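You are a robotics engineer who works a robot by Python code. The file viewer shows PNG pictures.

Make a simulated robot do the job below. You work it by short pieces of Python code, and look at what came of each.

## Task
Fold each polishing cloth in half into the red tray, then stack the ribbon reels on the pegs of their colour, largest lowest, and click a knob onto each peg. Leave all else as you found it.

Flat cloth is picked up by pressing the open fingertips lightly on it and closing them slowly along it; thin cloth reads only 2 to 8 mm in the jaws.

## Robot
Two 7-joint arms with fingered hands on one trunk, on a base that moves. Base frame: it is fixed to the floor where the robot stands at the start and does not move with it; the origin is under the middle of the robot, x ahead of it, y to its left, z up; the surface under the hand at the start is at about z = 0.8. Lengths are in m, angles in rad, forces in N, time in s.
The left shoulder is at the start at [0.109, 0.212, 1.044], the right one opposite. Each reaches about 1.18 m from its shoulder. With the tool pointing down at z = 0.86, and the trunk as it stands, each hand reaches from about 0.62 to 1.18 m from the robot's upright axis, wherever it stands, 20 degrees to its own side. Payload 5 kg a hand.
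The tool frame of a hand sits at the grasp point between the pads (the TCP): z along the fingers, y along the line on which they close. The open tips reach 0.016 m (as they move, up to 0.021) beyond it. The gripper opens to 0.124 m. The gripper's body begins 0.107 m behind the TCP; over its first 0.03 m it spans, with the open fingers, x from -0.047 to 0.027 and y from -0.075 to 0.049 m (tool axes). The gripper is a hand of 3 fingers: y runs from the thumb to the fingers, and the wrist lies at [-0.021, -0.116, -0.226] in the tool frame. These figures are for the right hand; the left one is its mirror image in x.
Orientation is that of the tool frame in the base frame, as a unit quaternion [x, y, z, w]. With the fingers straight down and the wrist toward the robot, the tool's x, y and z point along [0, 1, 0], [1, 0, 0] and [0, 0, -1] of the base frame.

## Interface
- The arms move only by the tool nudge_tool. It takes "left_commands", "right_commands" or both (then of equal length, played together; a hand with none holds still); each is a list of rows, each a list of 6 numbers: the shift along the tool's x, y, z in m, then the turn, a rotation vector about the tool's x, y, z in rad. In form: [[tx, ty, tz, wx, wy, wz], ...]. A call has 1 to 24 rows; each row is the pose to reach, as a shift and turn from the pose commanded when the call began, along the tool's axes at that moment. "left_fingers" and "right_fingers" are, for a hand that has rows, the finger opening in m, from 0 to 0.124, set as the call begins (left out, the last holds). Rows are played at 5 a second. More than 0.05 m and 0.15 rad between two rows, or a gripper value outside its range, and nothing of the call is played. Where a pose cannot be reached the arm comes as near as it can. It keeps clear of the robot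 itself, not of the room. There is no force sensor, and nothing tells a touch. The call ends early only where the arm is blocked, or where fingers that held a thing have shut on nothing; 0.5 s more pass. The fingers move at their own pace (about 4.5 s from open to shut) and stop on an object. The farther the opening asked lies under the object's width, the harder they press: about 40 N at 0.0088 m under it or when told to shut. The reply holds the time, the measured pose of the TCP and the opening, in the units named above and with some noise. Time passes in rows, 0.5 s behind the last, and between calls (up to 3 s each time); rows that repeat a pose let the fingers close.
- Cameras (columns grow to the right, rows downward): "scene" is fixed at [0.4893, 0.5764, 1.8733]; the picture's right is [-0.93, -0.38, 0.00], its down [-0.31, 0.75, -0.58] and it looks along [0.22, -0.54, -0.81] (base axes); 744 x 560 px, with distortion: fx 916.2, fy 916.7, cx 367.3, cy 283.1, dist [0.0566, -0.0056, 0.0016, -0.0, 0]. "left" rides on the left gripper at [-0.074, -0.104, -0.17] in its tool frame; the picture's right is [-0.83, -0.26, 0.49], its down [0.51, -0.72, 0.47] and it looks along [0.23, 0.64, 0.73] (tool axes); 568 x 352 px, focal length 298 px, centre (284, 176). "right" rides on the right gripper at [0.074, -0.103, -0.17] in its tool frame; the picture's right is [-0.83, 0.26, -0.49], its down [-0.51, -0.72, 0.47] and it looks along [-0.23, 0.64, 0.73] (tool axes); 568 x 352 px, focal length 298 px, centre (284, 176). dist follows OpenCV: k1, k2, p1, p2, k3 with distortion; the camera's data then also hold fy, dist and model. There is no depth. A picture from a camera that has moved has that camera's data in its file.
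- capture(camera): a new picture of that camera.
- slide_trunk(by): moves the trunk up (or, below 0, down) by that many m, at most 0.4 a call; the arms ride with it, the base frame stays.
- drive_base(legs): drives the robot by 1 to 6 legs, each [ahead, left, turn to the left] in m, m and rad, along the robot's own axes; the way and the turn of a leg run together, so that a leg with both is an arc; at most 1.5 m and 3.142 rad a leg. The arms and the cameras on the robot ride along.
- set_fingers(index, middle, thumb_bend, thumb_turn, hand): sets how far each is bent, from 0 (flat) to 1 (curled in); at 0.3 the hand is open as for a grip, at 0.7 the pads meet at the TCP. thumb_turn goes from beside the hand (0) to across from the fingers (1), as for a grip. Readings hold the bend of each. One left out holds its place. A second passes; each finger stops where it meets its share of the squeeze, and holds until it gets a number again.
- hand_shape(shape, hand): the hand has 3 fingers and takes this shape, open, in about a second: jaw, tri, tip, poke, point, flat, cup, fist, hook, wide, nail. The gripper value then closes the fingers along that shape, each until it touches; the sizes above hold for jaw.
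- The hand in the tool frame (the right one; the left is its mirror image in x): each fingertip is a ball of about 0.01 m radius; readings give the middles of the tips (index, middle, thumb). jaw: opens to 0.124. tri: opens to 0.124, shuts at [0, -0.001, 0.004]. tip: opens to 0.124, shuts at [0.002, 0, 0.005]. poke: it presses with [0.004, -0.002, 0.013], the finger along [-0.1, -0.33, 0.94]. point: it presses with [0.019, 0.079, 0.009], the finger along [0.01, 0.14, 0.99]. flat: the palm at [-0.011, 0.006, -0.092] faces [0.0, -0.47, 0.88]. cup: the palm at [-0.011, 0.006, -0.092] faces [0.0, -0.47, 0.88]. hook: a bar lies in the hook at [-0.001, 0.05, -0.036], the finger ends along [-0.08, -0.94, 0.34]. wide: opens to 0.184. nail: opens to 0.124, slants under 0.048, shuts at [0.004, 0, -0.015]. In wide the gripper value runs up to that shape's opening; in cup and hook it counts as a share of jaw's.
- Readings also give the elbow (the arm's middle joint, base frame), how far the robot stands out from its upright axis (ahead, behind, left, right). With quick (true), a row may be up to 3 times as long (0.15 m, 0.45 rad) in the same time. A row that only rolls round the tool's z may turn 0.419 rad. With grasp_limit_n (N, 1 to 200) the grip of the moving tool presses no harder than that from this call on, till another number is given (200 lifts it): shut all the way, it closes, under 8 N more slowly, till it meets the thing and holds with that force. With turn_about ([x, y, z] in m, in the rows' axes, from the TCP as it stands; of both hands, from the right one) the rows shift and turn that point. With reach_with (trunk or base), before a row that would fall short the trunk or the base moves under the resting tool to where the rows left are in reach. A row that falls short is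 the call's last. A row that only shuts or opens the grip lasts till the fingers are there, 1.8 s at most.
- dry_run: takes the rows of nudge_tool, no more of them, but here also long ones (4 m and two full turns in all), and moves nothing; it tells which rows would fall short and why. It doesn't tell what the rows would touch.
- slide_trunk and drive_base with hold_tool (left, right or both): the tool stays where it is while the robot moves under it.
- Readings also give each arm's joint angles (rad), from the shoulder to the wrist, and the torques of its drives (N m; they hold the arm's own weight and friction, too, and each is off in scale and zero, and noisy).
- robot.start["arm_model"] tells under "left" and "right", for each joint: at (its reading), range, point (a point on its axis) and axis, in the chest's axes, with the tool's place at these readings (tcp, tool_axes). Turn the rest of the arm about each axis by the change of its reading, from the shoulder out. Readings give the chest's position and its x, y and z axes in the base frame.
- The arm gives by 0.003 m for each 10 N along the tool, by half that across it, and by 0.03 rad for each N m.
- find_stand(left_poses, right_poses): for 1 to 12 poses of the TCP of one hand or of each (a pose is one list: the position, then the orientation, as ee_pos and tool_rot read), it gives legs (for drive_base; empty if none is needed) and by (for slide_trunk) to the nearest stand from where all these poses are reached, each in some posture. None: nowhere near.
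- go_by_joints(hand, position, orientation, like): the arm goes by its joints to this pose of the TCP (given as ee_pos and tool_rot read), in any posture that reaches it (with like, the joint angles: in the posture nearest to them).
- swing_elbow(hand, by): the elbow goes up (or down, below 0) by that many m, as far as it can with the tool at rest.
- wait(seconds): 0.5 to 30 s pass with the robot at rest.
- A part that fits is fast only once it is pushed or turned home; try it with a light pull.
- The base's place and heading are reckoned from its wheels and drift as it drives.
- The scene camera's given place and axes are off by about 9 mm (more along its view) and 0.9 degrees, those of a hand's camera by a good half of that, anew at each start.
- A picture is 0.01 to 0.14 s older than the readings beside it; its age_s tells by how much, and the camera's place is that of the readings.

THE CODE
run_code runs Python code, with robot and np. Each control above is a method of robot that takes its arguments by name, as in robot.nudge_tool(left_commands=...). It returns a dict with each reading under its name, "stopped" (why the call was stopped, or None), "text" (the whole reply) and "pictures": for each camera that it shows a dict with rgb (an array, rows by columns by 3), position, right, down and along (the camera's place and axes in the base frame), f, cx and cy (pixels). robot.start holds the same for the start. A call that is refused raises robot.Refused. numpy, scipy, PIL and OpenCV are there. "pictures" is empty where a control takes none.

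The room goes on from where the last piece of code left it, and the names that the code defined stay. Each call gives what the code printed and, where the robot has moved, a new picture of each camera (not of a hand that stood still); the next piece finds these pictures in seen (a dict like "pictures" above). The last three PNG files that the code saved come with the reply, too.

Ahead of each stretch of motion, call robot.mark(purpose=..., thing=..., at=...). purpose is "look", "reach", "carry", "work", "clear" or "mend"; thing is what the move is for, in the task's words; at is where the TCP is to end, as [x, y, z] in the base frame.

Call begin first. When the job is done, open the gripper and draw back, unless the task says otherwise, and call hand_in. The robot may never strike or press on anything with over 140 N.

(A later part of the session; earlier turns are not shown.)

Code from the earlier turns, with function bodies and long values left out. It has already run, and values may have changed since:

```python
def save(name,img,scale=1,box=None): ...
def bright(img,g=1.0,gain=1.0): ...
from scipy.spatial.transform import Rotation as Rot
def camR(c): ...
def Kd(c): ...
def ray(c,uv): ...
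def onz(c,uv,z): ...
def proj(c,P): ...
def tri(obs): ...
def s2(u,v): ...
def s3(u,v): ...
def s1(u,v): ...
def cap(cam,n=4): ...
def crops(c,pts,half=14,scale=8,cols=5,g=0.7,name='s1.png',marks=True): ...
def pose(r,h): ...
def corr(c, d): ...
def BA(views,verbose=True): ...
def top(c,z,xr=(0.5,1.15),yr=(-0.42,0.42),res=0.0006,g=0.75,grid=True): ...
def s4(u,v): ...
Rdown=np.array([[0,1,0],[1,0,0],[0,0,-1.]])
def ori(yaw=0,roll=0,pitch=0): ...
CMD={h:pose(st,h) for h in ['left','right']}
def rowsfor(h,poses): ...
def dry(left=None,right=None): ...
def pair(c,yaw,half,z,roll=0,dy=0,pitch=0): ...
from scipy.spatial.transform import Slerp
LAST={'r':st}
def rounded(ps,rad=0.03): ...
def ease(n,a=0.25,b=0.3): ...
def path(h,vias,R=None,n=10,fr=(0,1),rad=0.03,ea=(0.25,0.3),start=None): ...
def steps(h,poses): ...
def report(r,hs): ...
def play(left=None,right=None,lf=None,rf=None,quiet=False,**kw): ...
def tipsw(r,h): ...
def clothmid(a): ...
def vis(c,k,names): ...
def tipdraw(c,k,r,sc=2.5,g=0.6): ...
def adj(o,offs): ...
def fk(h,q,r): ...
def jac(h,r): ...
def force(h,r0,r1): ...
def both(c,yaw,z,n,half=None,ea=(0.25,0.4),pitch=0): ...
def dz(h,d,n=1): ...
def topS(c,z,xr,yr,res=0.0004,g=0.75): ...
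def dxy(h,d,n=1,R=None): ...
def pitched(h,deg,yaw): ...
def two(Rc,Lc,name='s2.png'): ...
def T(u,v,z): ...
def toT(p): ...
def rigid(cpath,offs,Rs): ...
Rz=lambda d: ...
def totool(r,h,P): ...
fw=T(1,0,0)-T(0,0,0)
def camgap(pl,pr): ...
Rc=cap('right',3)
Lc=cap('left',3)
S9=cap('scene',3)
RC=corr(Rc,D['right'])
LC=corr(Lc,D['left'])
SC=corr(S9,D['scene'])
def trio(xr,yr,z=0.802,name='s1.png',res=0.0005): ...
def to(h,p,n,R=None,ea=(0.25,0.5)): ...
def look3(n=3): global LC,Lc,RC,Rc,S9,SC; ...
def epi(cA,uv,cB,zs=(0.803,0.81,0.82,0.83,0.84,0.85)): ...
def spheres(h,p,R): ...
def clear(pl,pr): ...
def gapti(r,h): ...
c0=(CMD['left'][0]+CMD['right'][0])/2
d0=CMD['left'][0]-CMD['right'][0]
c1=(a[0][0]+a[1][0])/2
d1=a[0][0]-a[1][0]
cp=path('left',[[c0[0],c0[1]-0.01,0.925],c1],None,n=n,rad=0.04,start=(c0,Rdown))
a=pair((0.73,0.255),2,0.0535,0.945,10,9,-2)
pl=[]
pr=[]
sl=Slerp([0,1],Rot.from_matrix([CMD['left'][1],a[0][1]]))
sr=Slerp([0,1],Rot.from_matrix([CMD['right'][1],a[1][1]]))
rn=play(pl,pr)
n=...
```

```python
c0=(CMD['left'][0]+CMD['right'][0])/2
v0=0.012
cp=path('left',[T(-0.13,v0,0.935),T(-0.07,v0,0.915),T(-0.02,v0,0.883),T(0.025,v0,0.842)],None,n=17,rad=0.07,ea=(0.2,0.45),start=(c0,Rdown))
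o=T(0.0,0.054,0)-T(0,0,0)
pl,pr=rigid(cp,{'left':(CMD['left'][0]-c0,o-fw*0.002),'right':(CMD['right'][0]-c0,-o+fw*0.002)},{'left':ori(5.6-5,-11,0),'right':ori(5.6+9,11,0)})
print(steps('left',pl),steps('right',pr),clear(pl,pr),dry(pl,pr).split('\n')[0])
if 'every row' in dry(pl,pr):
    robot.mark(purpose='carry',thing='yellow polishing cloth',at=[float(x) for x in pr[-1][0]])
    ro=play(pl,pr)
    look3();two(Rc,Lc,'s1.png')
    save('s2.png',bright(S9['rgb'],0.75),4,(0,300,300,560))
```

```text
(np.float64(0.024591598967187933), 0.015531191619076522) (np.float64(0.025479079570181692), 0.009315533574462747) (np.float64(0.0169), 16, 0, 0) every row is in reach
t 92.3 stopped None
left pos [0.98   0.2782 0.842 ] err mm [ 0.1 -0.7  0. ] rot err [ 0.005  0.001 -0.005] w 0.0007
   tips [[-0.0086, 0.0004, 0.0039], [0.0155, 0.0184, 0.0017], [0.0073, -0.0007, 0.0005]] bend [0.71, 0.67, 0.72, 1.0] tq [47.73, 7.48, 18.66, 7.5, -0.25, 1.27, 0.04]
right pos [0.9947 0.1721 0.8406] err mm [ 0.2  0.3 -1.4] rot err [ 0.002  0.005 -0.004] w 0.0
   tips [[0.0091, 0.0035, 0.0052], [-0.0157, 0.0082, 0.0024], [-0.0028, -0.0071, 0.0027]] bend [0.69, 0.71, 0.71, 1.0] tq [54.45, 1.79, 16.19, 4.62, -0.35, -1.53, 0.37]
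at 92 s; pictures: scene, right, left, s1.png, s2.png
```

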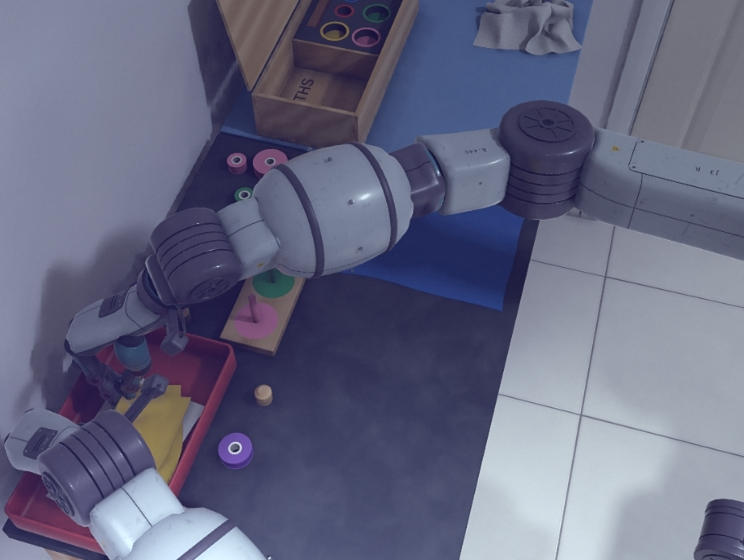

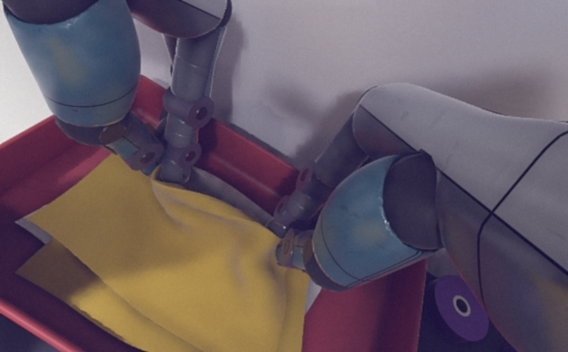

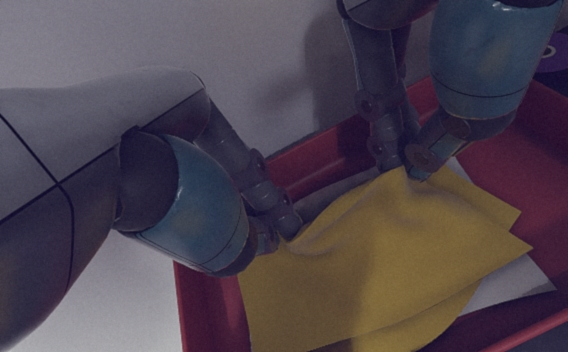

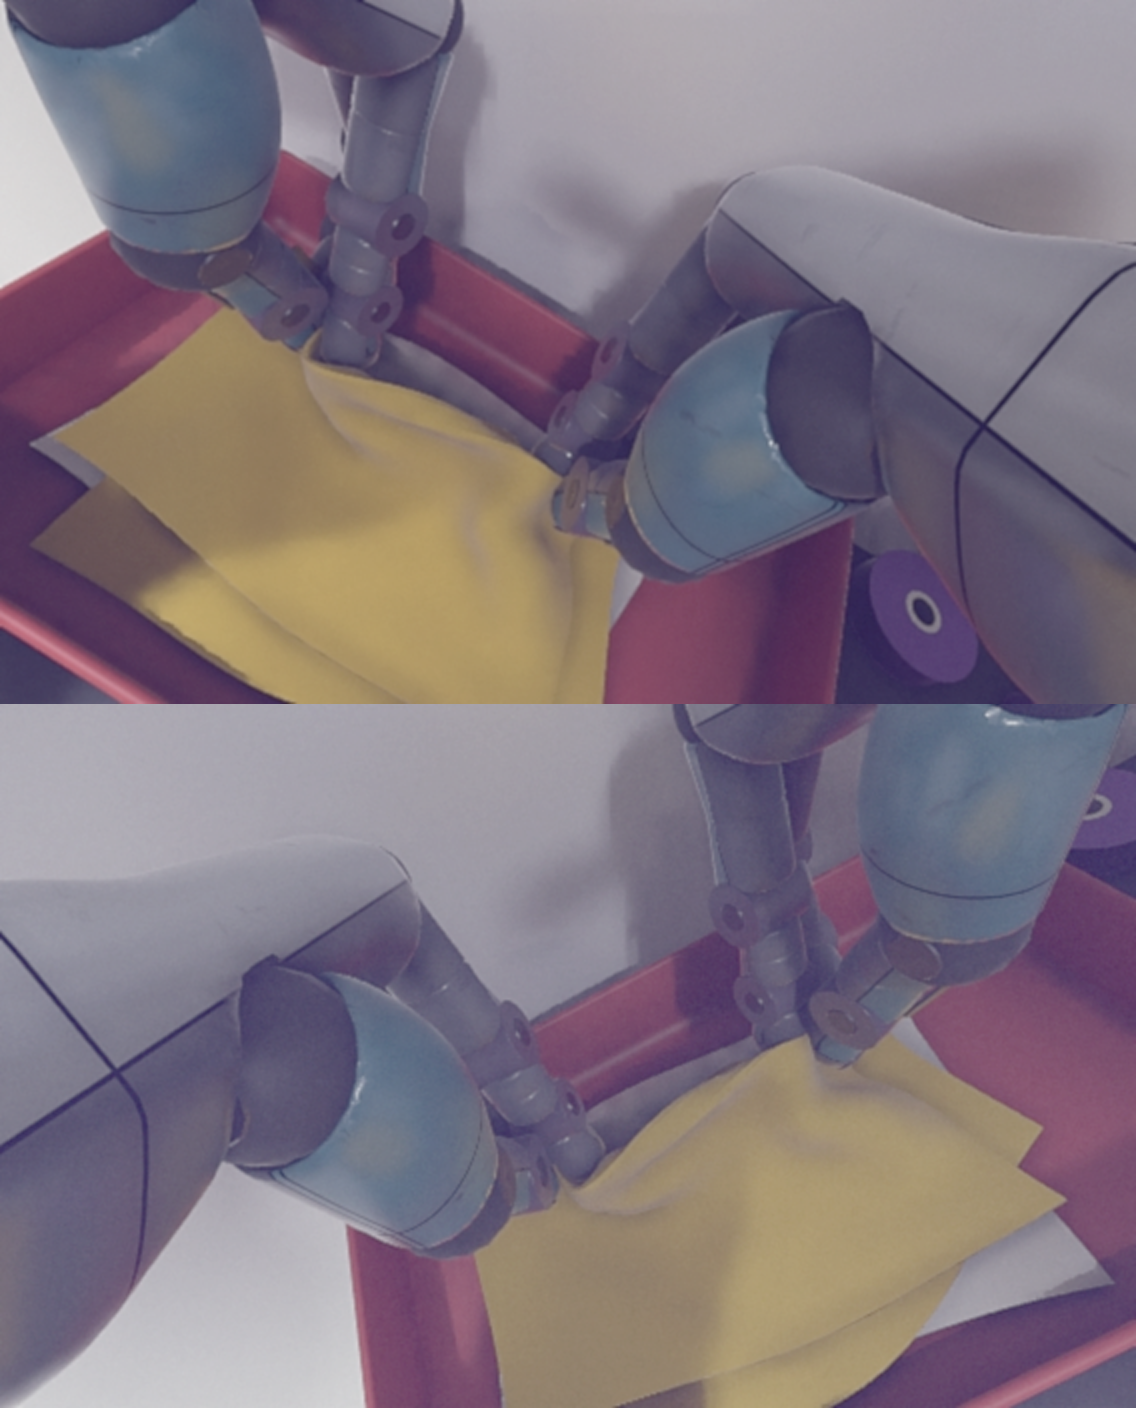

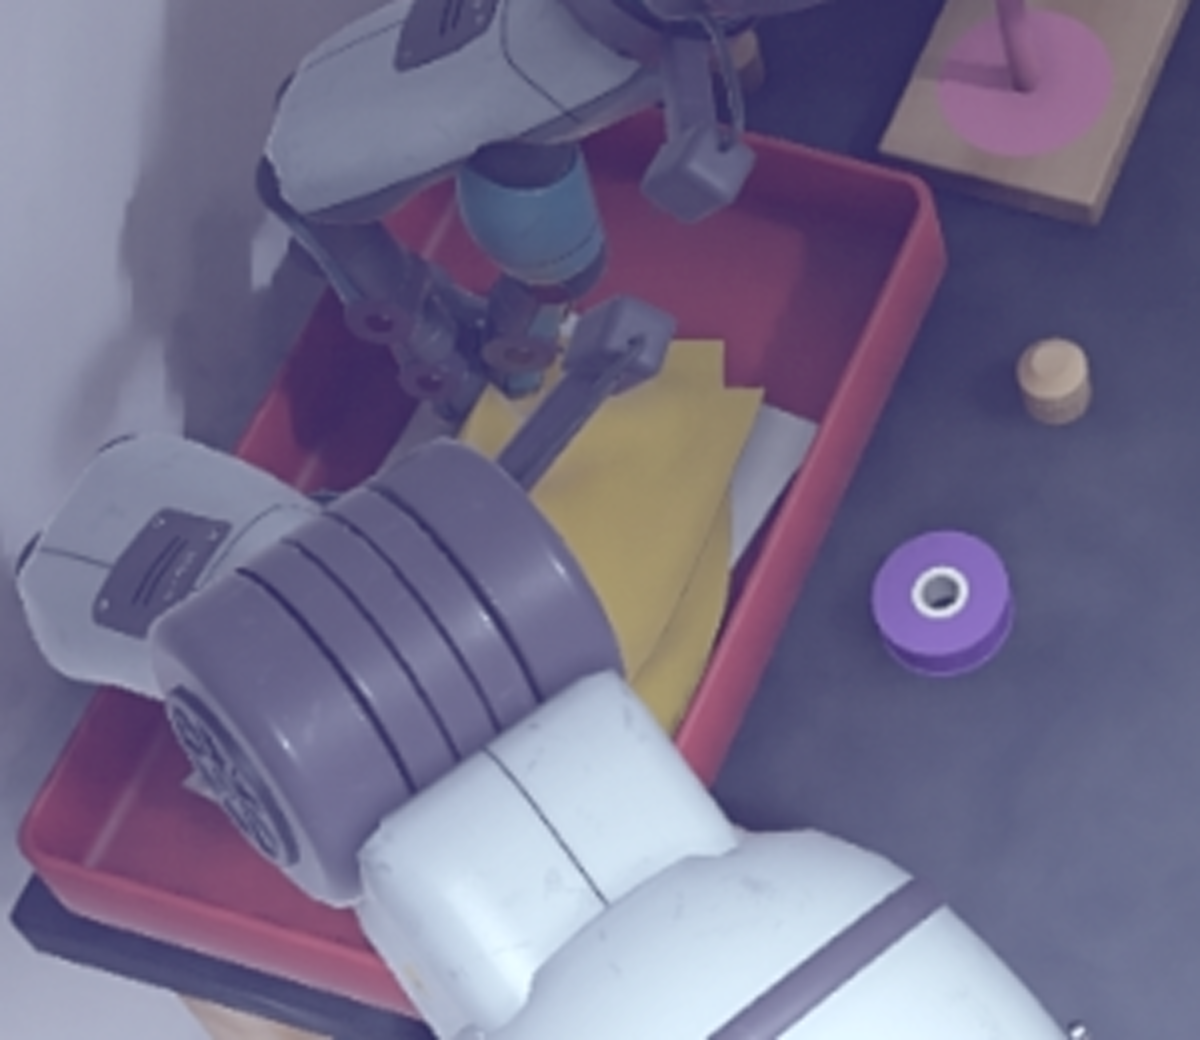

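```python
look3(6)
trio((0.86,1.06),(0.08,0.36),z=0.813,res=0.00045)
print('top L',onz(RC,(27,220),0.815),'bot L',onz(RC,(15,273),0.81))
for n,o in [('top R',[(LC,(533,247)),(SC,s4(765,388))]),('bot R',[(LC,(521.5,211.5)),(SC,s4(723,340))])]:
    P,e=tri(o); print(n,P,np.round(e,4))
```

```text
top L [0.9107 0.3151 0.815 ] bot L [0.8871 0.294  0.81  ]
top R [0.9224 0.1312 0.8053] [0.0005 0.0005]
bot R [0.9478 0.1163 0.7959] [0.0003 0.0003]
at 92 s; pictures: s1.png
```

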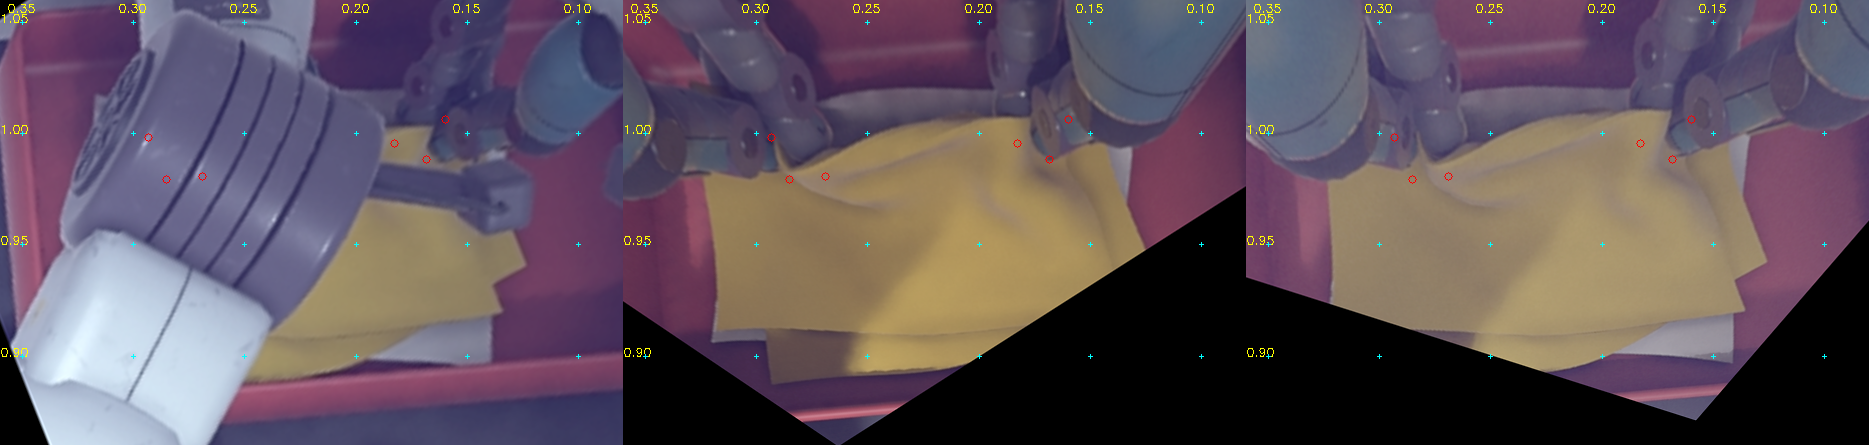

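```python
robot.mark(purpose='work',thing='yellow polishing cloth',at=[float(x) for x in CMD['right'][0]+fw*0.022])
lat=T(0,1,0)-T(0,0,0)
ro=play(dxy('left',fw*0.006+lat*0.001+[0,0,0.0],5),dxy('right',fw*0.022+lat*0.003+[0,0,0.006],5))
look3(4);trio((0.86,1.06),(0.08,0.36),z=0.811,res=0.00045);two(Rc,Lc)
```

```text
t 93.8 stopped None
left pos [0.9857 0.2806 0.8414] err mm [-0.1  0.1 -0.6] rot err [ 0.005  0.001 -0.005] w 0.0007
   tips [[-0.0086, 0.0004, 0.0039], [0.0155, 0.0184, 0.0017], [0.0073, -0.0007, 0.0005]] bend [0.71, 0.67, 0.72, 1.0] tq [48.62, 7.08, 18.67, 7.08, -0.3, 1.19, 0.01]
right pos [1.0163 0.1774 0.847 ] err mm [ 0.2  0.4 -1. ] rot err [ 0.002  0.005 -0.004] w 0.0
   tips [[0.0091, 0.0035, 0.0052], [-0.0157, 0.0082, 0.0024], [-0.0028, -0.0071, 0.0027]] bend [0.7, 0.71, 0.71, 1.0] tq [55.09, 3.02, 14.37, 4.69, -0.44, -1.53, 0.35]
at 94 s; pictures: scene, right, left, s1.png, s2.png
```

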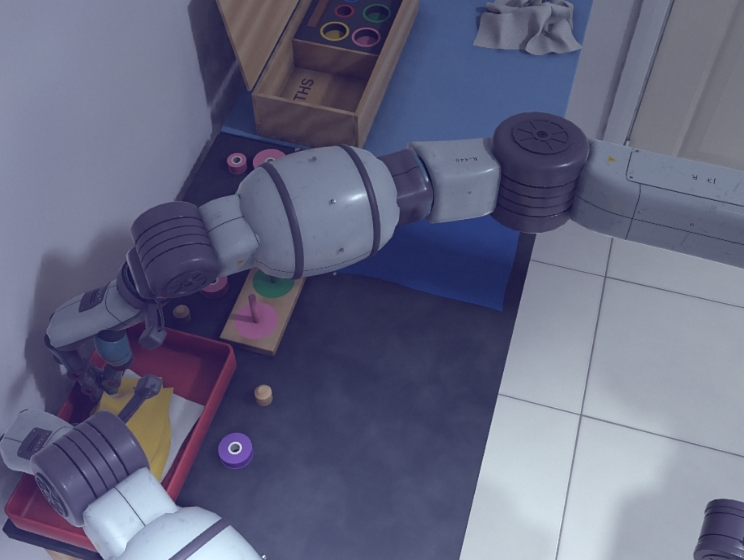

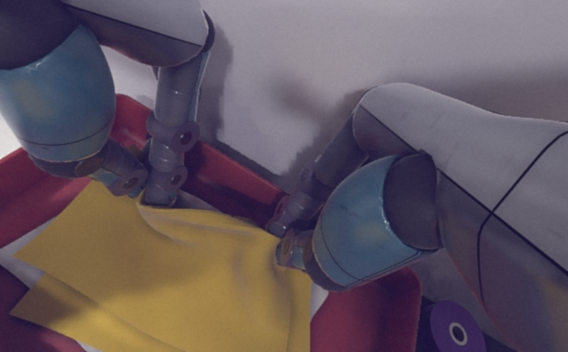

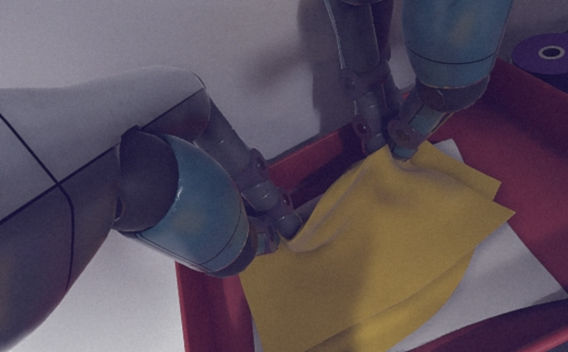

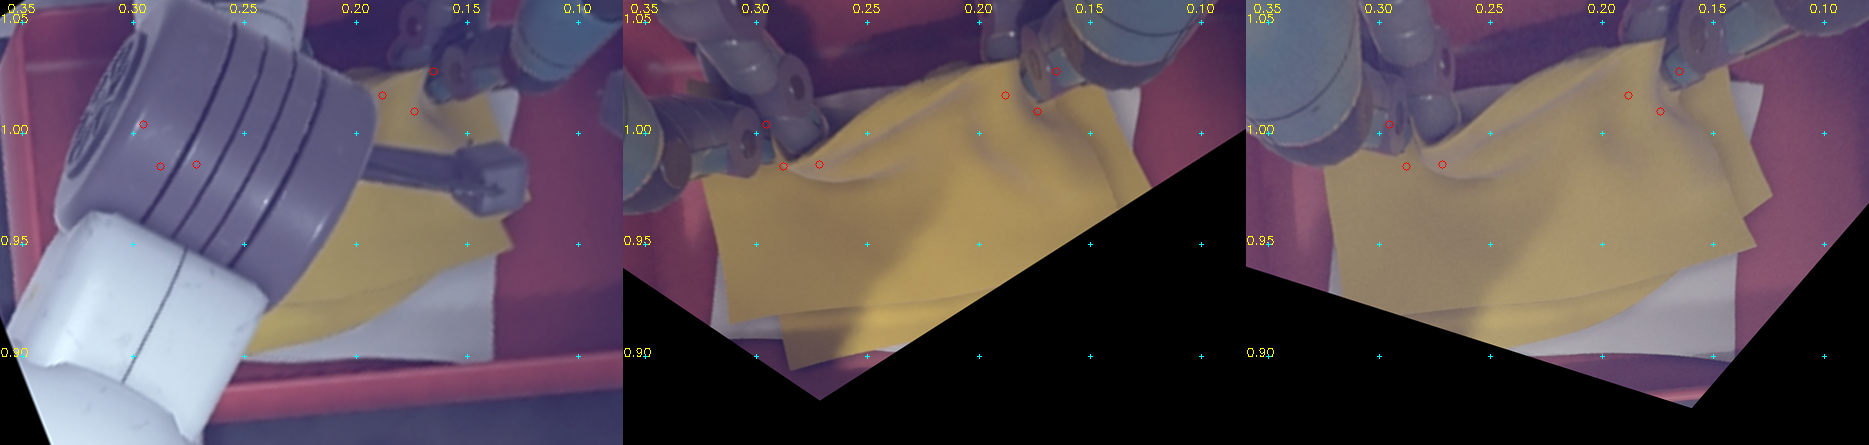

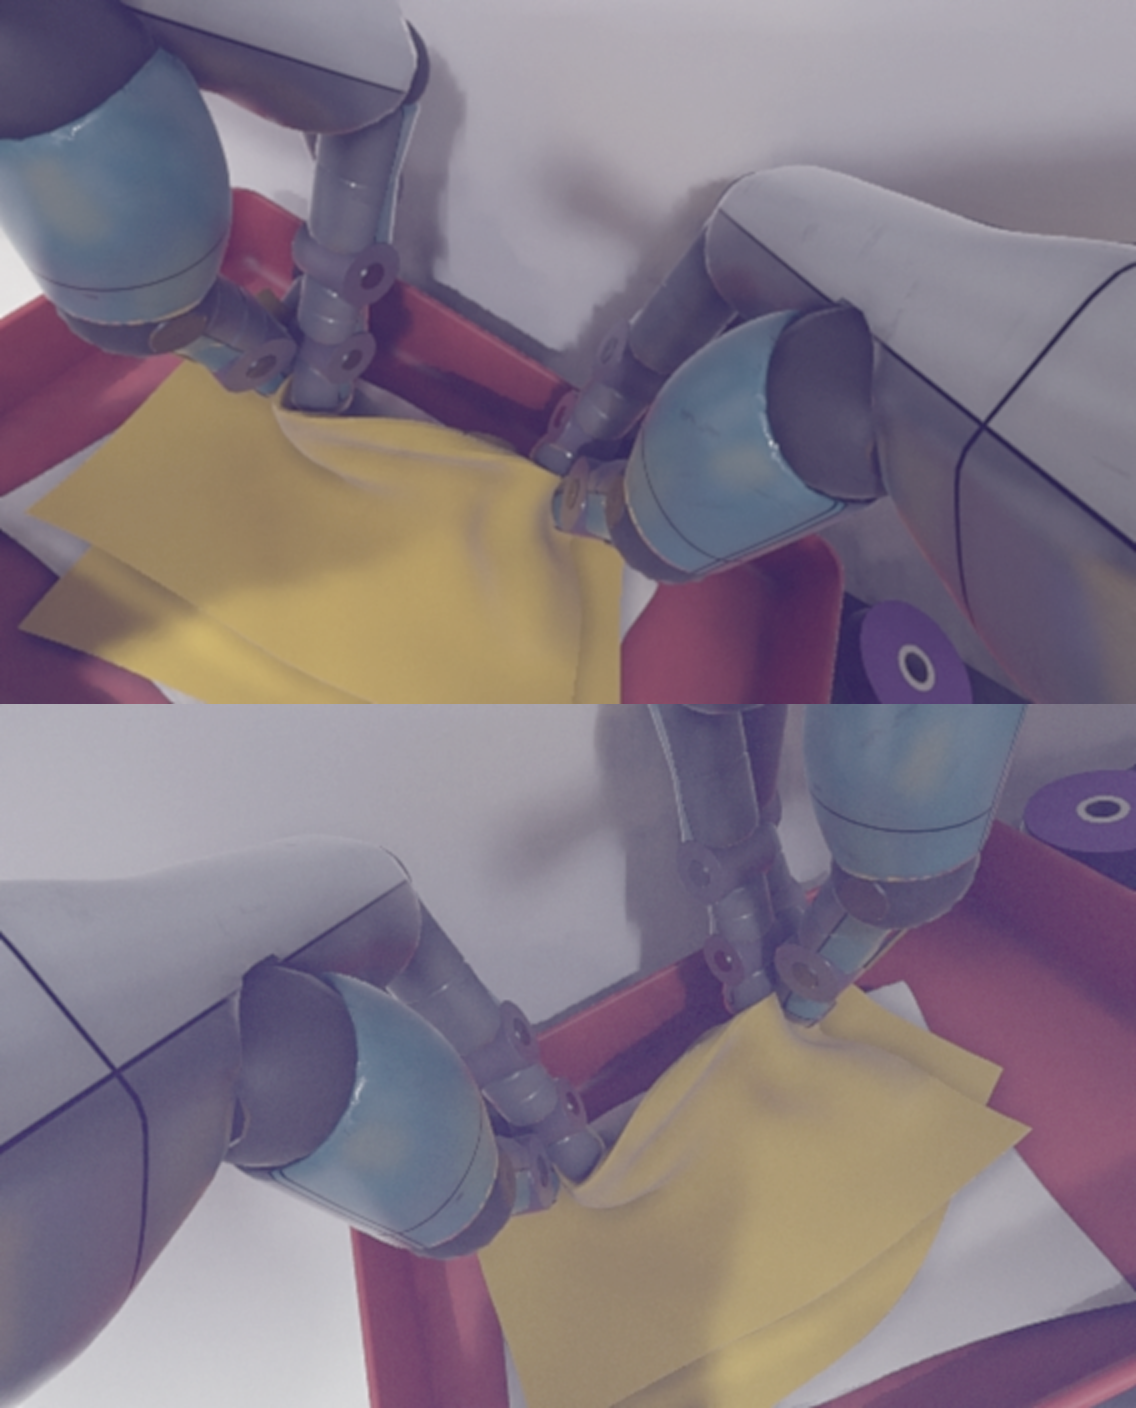

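```python
robot.mark(purpose='clear',thing='yellow polishing cloth',at=[float(x) for x in CMD['right'][0]+[-0.04,-0.03,0.06]])
play(None,dxy('right',-fw*0.014-lat*0.002+[0,0,-0.005],3),quiet=True)
play(None,path('right',[CMD['right'][0]-fw*0.008],None,n=4,ea=(0.1,0.1)),None,0.02,quiet=True)
p=CMD['right'][0]
r=play(None,path('right',[p+[0,0,0.04],p-fw*0.02-lat*0.035+[0,0,0.06]],None,n=6))
look3(4);trio((0.86,1.06),(0.08,0.36),z=0.811,res=0.00045);two(Rc,Lc)
save('s3.png',bright(S9['rgb'],0.75),4,(0,300,300,560))
```

```text
t 97.5 stopped None
right pos [0.9779 0.1362 0.9025] err mm [ 0.   0.2 -0.5] rot err [ 0.002  0.002 -0.005] w 0.0218
   tips [[0.0084, 0.0192, 0.0049], [-0.0149, 0.0206, 0.0055], [0.0001, -0.0207, 0.003]] bend [0.64, 0.63, 0.62, 1.0] tq [53.22, 1.37, 18.01, 2.86, -0.26, -1.37, 0.28]
at 98 s; pictures: scene, right, s1.png, s2.png, s3.png
```

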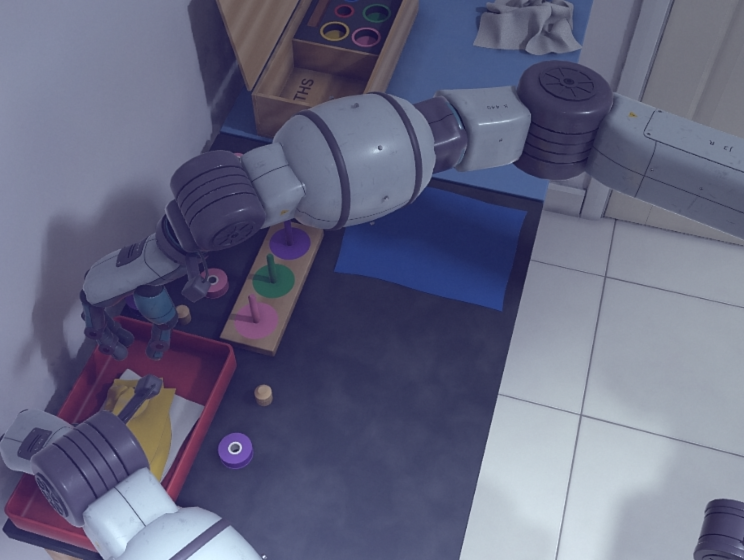

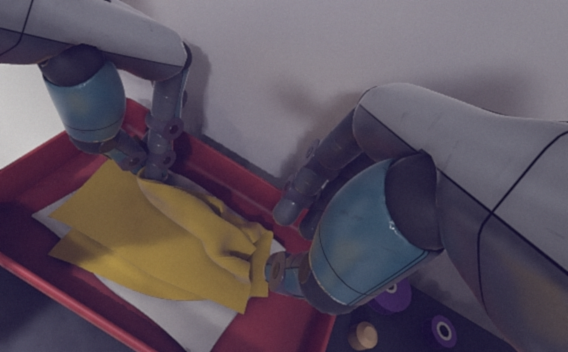

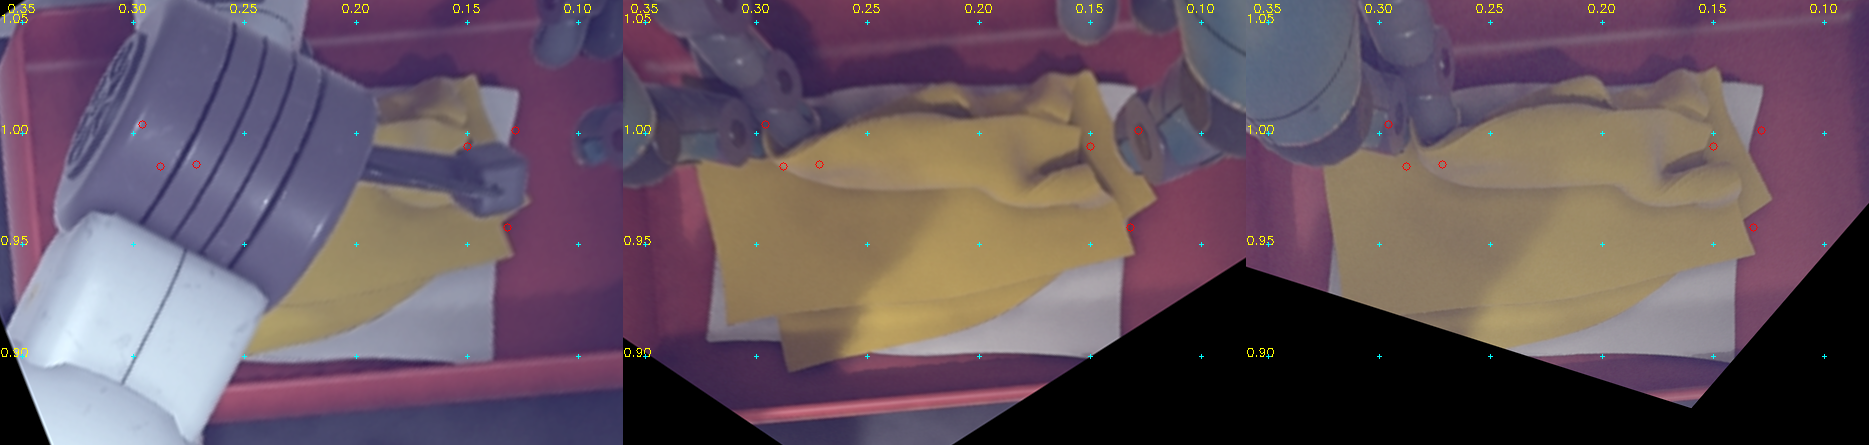

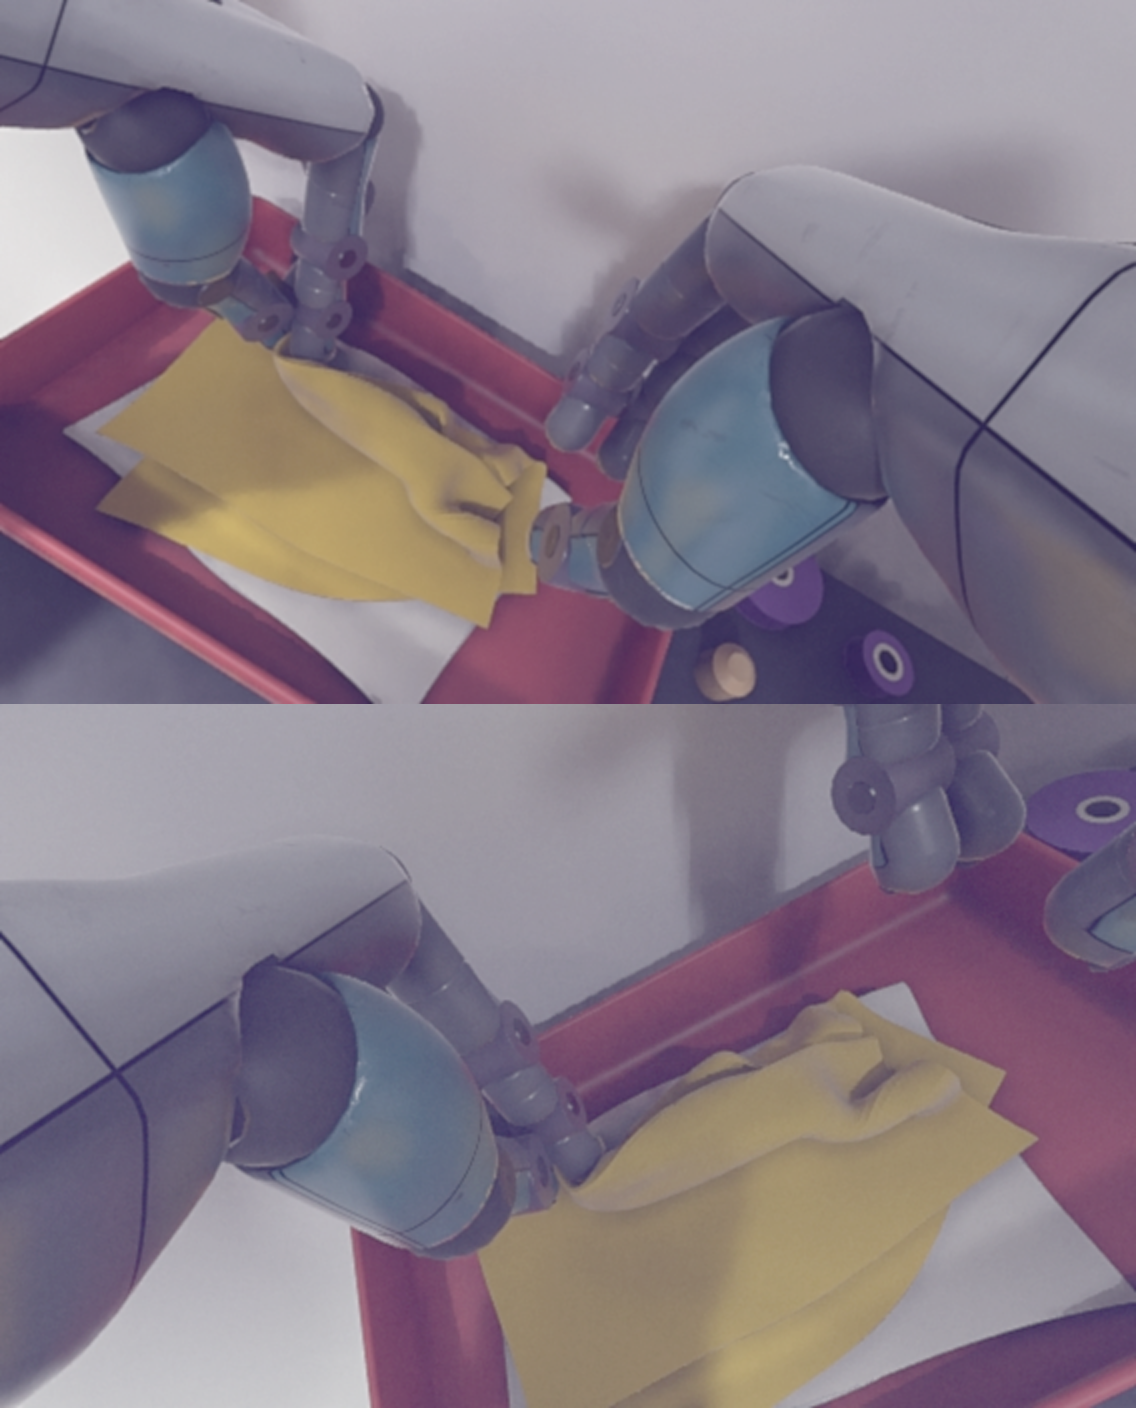

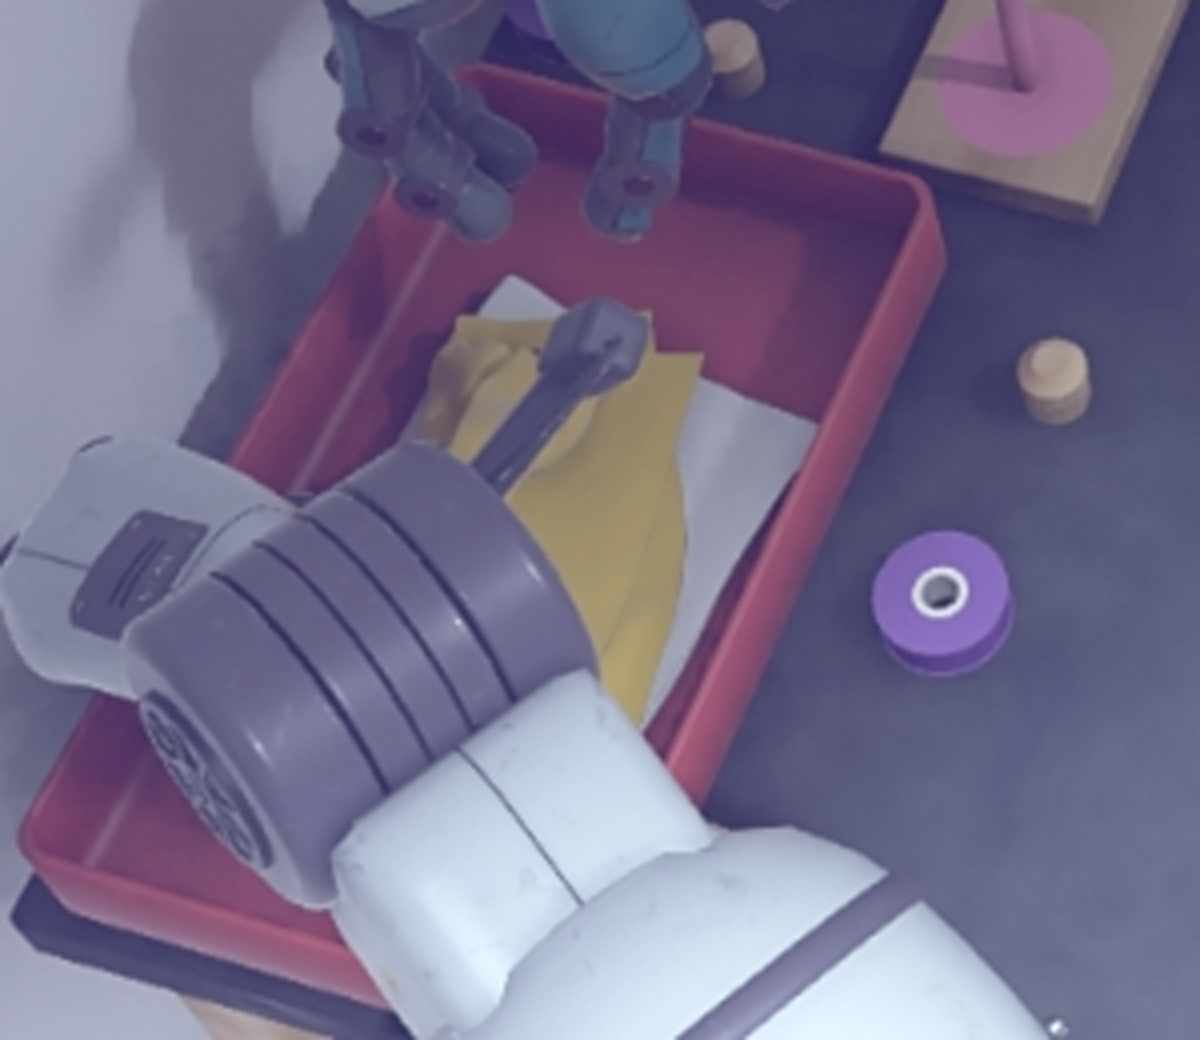

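```python
robot.mark(purpose='mend',thing='yellow polishing cloth',at=[0.69,0.06,1.02])
pL0,pR0=CMD['left'][0].copy(),CMD['right'][0].copy()
pr=path('right',[[0.90,0.06,0.96],[0.72,-0.17,0.95]],ori(12,8,0),n=18,rad=0.06,ea=(0.15,0.4))
pl=path('left',[[0.96,0.25,1.05],[0.80,0.16,1.05],[0.70,0.06,1.02]],ori(0,-8,0),n=18,rad=0.07)
print(steps('left',pl),steps('right',pr),clear(pl,pr),dry(pl,pr).split('\n')[0])
if 'every row' in dry(pl,pr):
    r=play(pl,pr)
    look3(3);two(Rc,Lc)
```

```text
(np.float64(0.038652613560655136), 0.003989160307778962) (np.float64(0.030813461587116148), 0.005178093590999717) (np.float64(0.0761), 0, 0, 0) every row is in reach
t 101.6 stopped None
left pos [0.6998 0.0597 1.0193] err mm [-0.2 -0.3 -0.7] rot err [-0.002 -0.003  0.004] w 0.0007
   tips [[-0.0086, 0.0004, 0.0039], [0.0155, 0.0184, 0.0017], [0.0073, -0.0007, 0.0005]] bend [0.71, 0.67, 0.72, 1.0] tq [39.56, 2.48, 18.07, -1.35, -1.03, 0.73, 0.01]
right pos [ 0.7202 -0.1693  0.9501] err mm [0.2 0.7 0.1] rot err [ 0.    -0.003  0.003] w 0.0218
   tips [[0.0084, 0.0192, 0.0049], [-0.0149, 0.0206, 0.0055], [0.0001, -0.0207, 0.003]] bend [0.64, 0.63, 0.62, 1.0] tq [31.58, 1.87, 19.11, -1.83, -0.57, -1.27, 0.33]
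at 102 s; pictures: scene, right, left, s2.png
```

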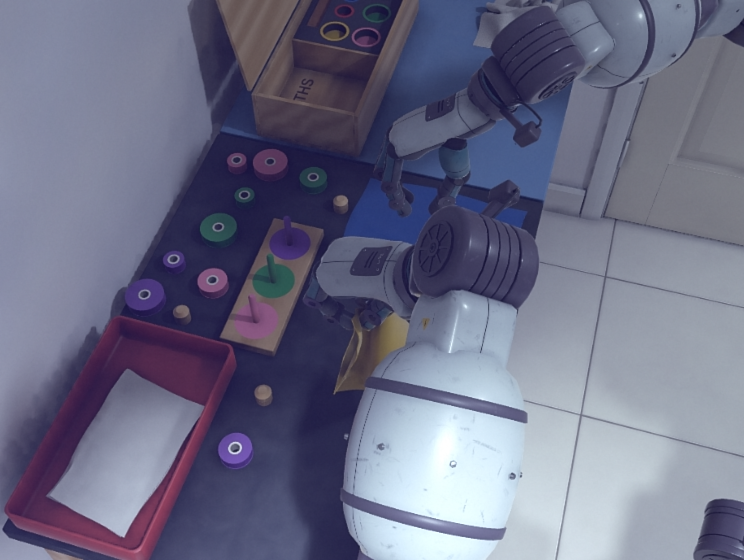

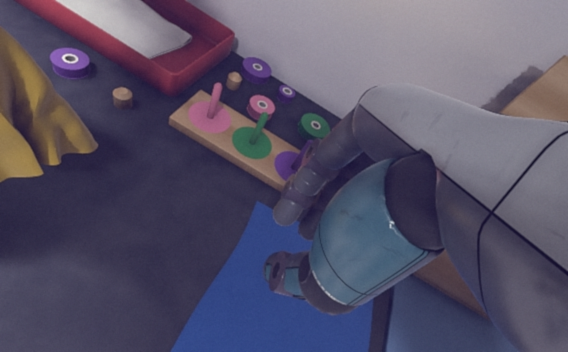

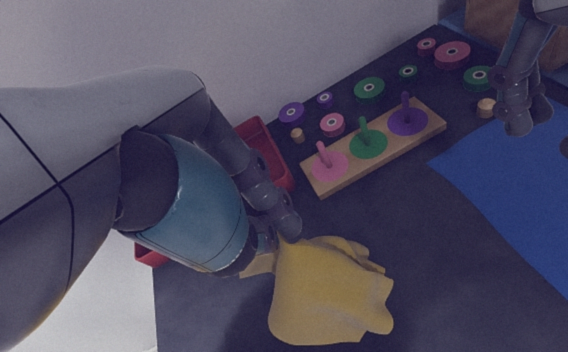

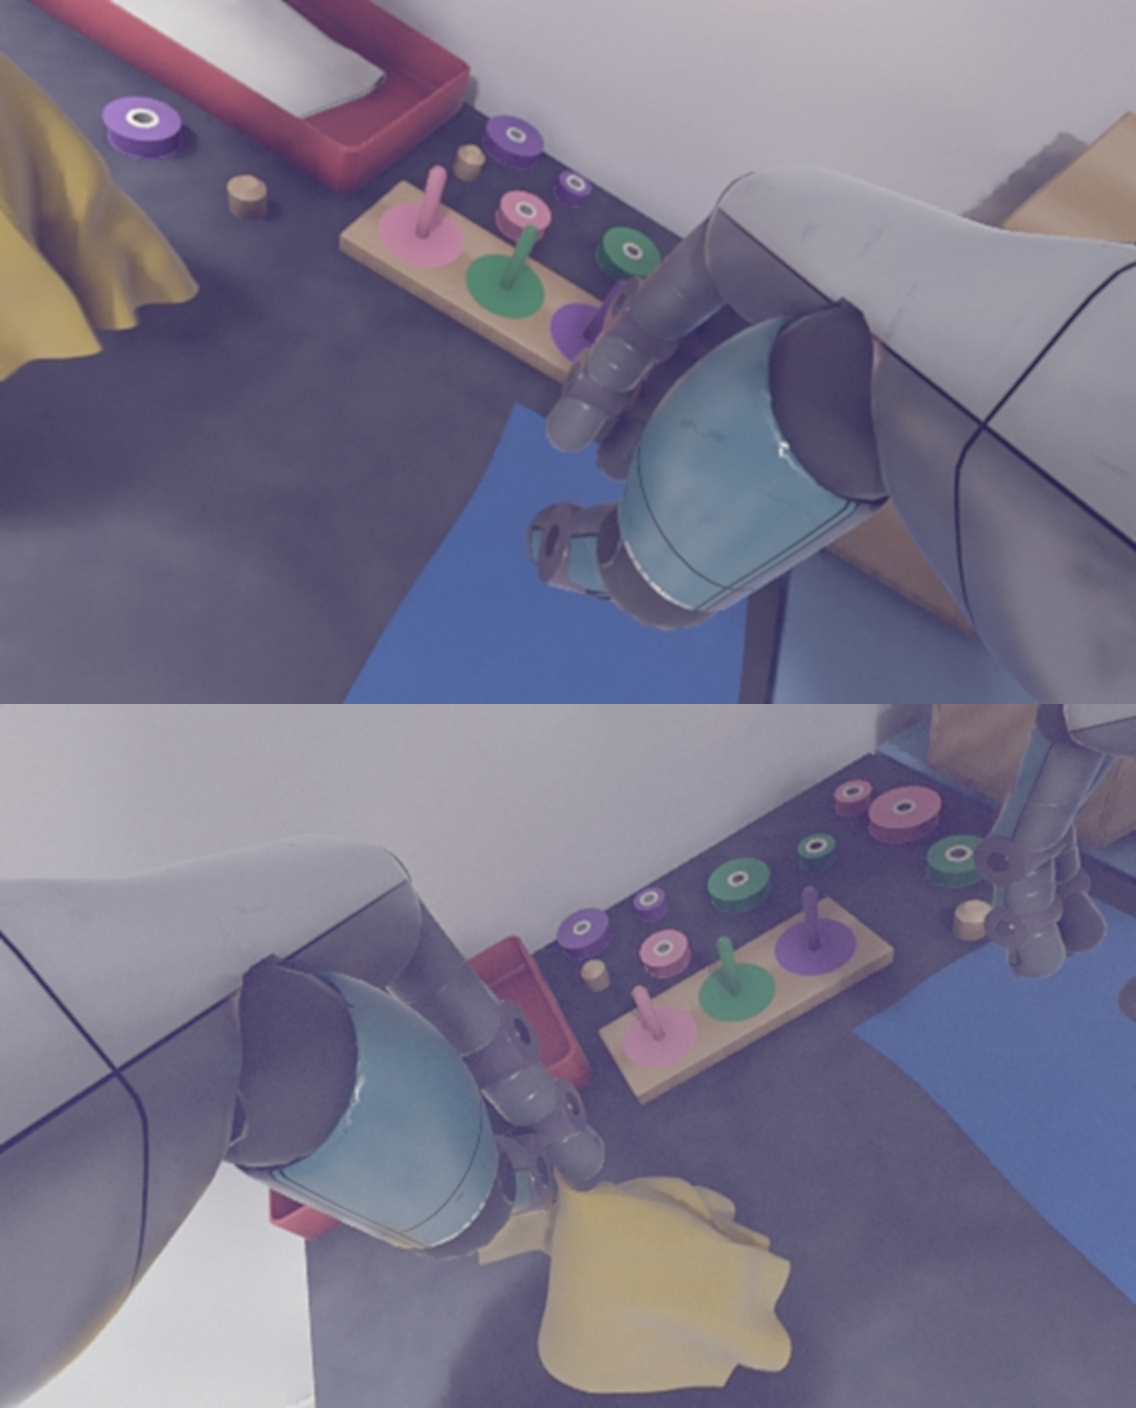

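```python
look3()
save('s1.png',bright(S9['rgb'],0.8),2)
two(Rc,Lc)
print(CMD)
print(LAST['r']['text'])
```

```text
{'left': (array([0.7 , 0.06, 1.02]), array([[-0.    ,  1.    , -0.    ],
       [ 0.9903, -0.    , -0.1392],
       [-0.1392, -0.    , -0.9903]])), 'right': (array([ 0.72, -0.17,  0.95]), array([[-0.2059,  0.9781, -0.0289],
       [ 0.9686,  0.2079,  0.1361],
       [ 0.1392, -0.    , -0.9903]]))}
t: 101.6
left_ee_pos: [0.6998, 0.0597, 1.0193]
left_tool_rot: [0.704, 0.707, -0.049, 0.051]
left_gripper_width: 0.0007
left_shape: jaw
left_bend: [0.71, 0.67, 0.72, 1.0]
left_fingertips: [[-0.0086, 0.0004, 0.0039], [0.0155, 0.0184, 0.0017], [0.0073, -0.0007, 0.0005]]
left_joint angles: [2.159, 0.691, -1.004, 2.094, 1.152, -1.765, 1.271]
left_joint torques: [39.56, 2.48, 18.07, -1.35, -1.03, 0.73, 0.01]
left_elbow: [0.497, 0.4929, 1.031]
right_ee_pos: [0.7202, -0.1693, 0.9501]
right_tool_rot: [0.626, 0.776, 0.045, -0.053]
right_gripper_width: 0.0218
right_shape: jaw
right_bend: [0.64, 0.63, 0.62, 1.0]
right_fingertips: [[0.0084, 0.0192, 0.0049], [-0.0149, 0.0206, 0.0055], [0.0001, -0.0207, 0.003]]
right_joint angles: [2.272, 1.033, -1.316, 2.089, -1.827, 1.288, -2.222]
right_joint torques: [31.58, 1.87, 19.11, -1.83, -0.57, -1.27, 0.33]
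right_elbow: [0.383, -0.605, 1.061]
left joints allow a turn about the tool's z of: [4.014, -1.92]
right joints allow a turn about the tool's z of: [5.585, -0.524]
trunk travel left (down, up): [-0.232, 0.331]
robot x, y, heading: [0.0009, 0.0007, -0.001]
stands out: [0.79, 0.3, 0.58, 0.69]
chest position: [0.0934, -0.0001, 1.0552]
chest axes: [[0.7844, 0.0, -0.6202], [-0.0001, 1.0, 0.0], [0.6202, 0.0001, 0.7844]]
at 104 s; pictures: s1.png, s2.png
```

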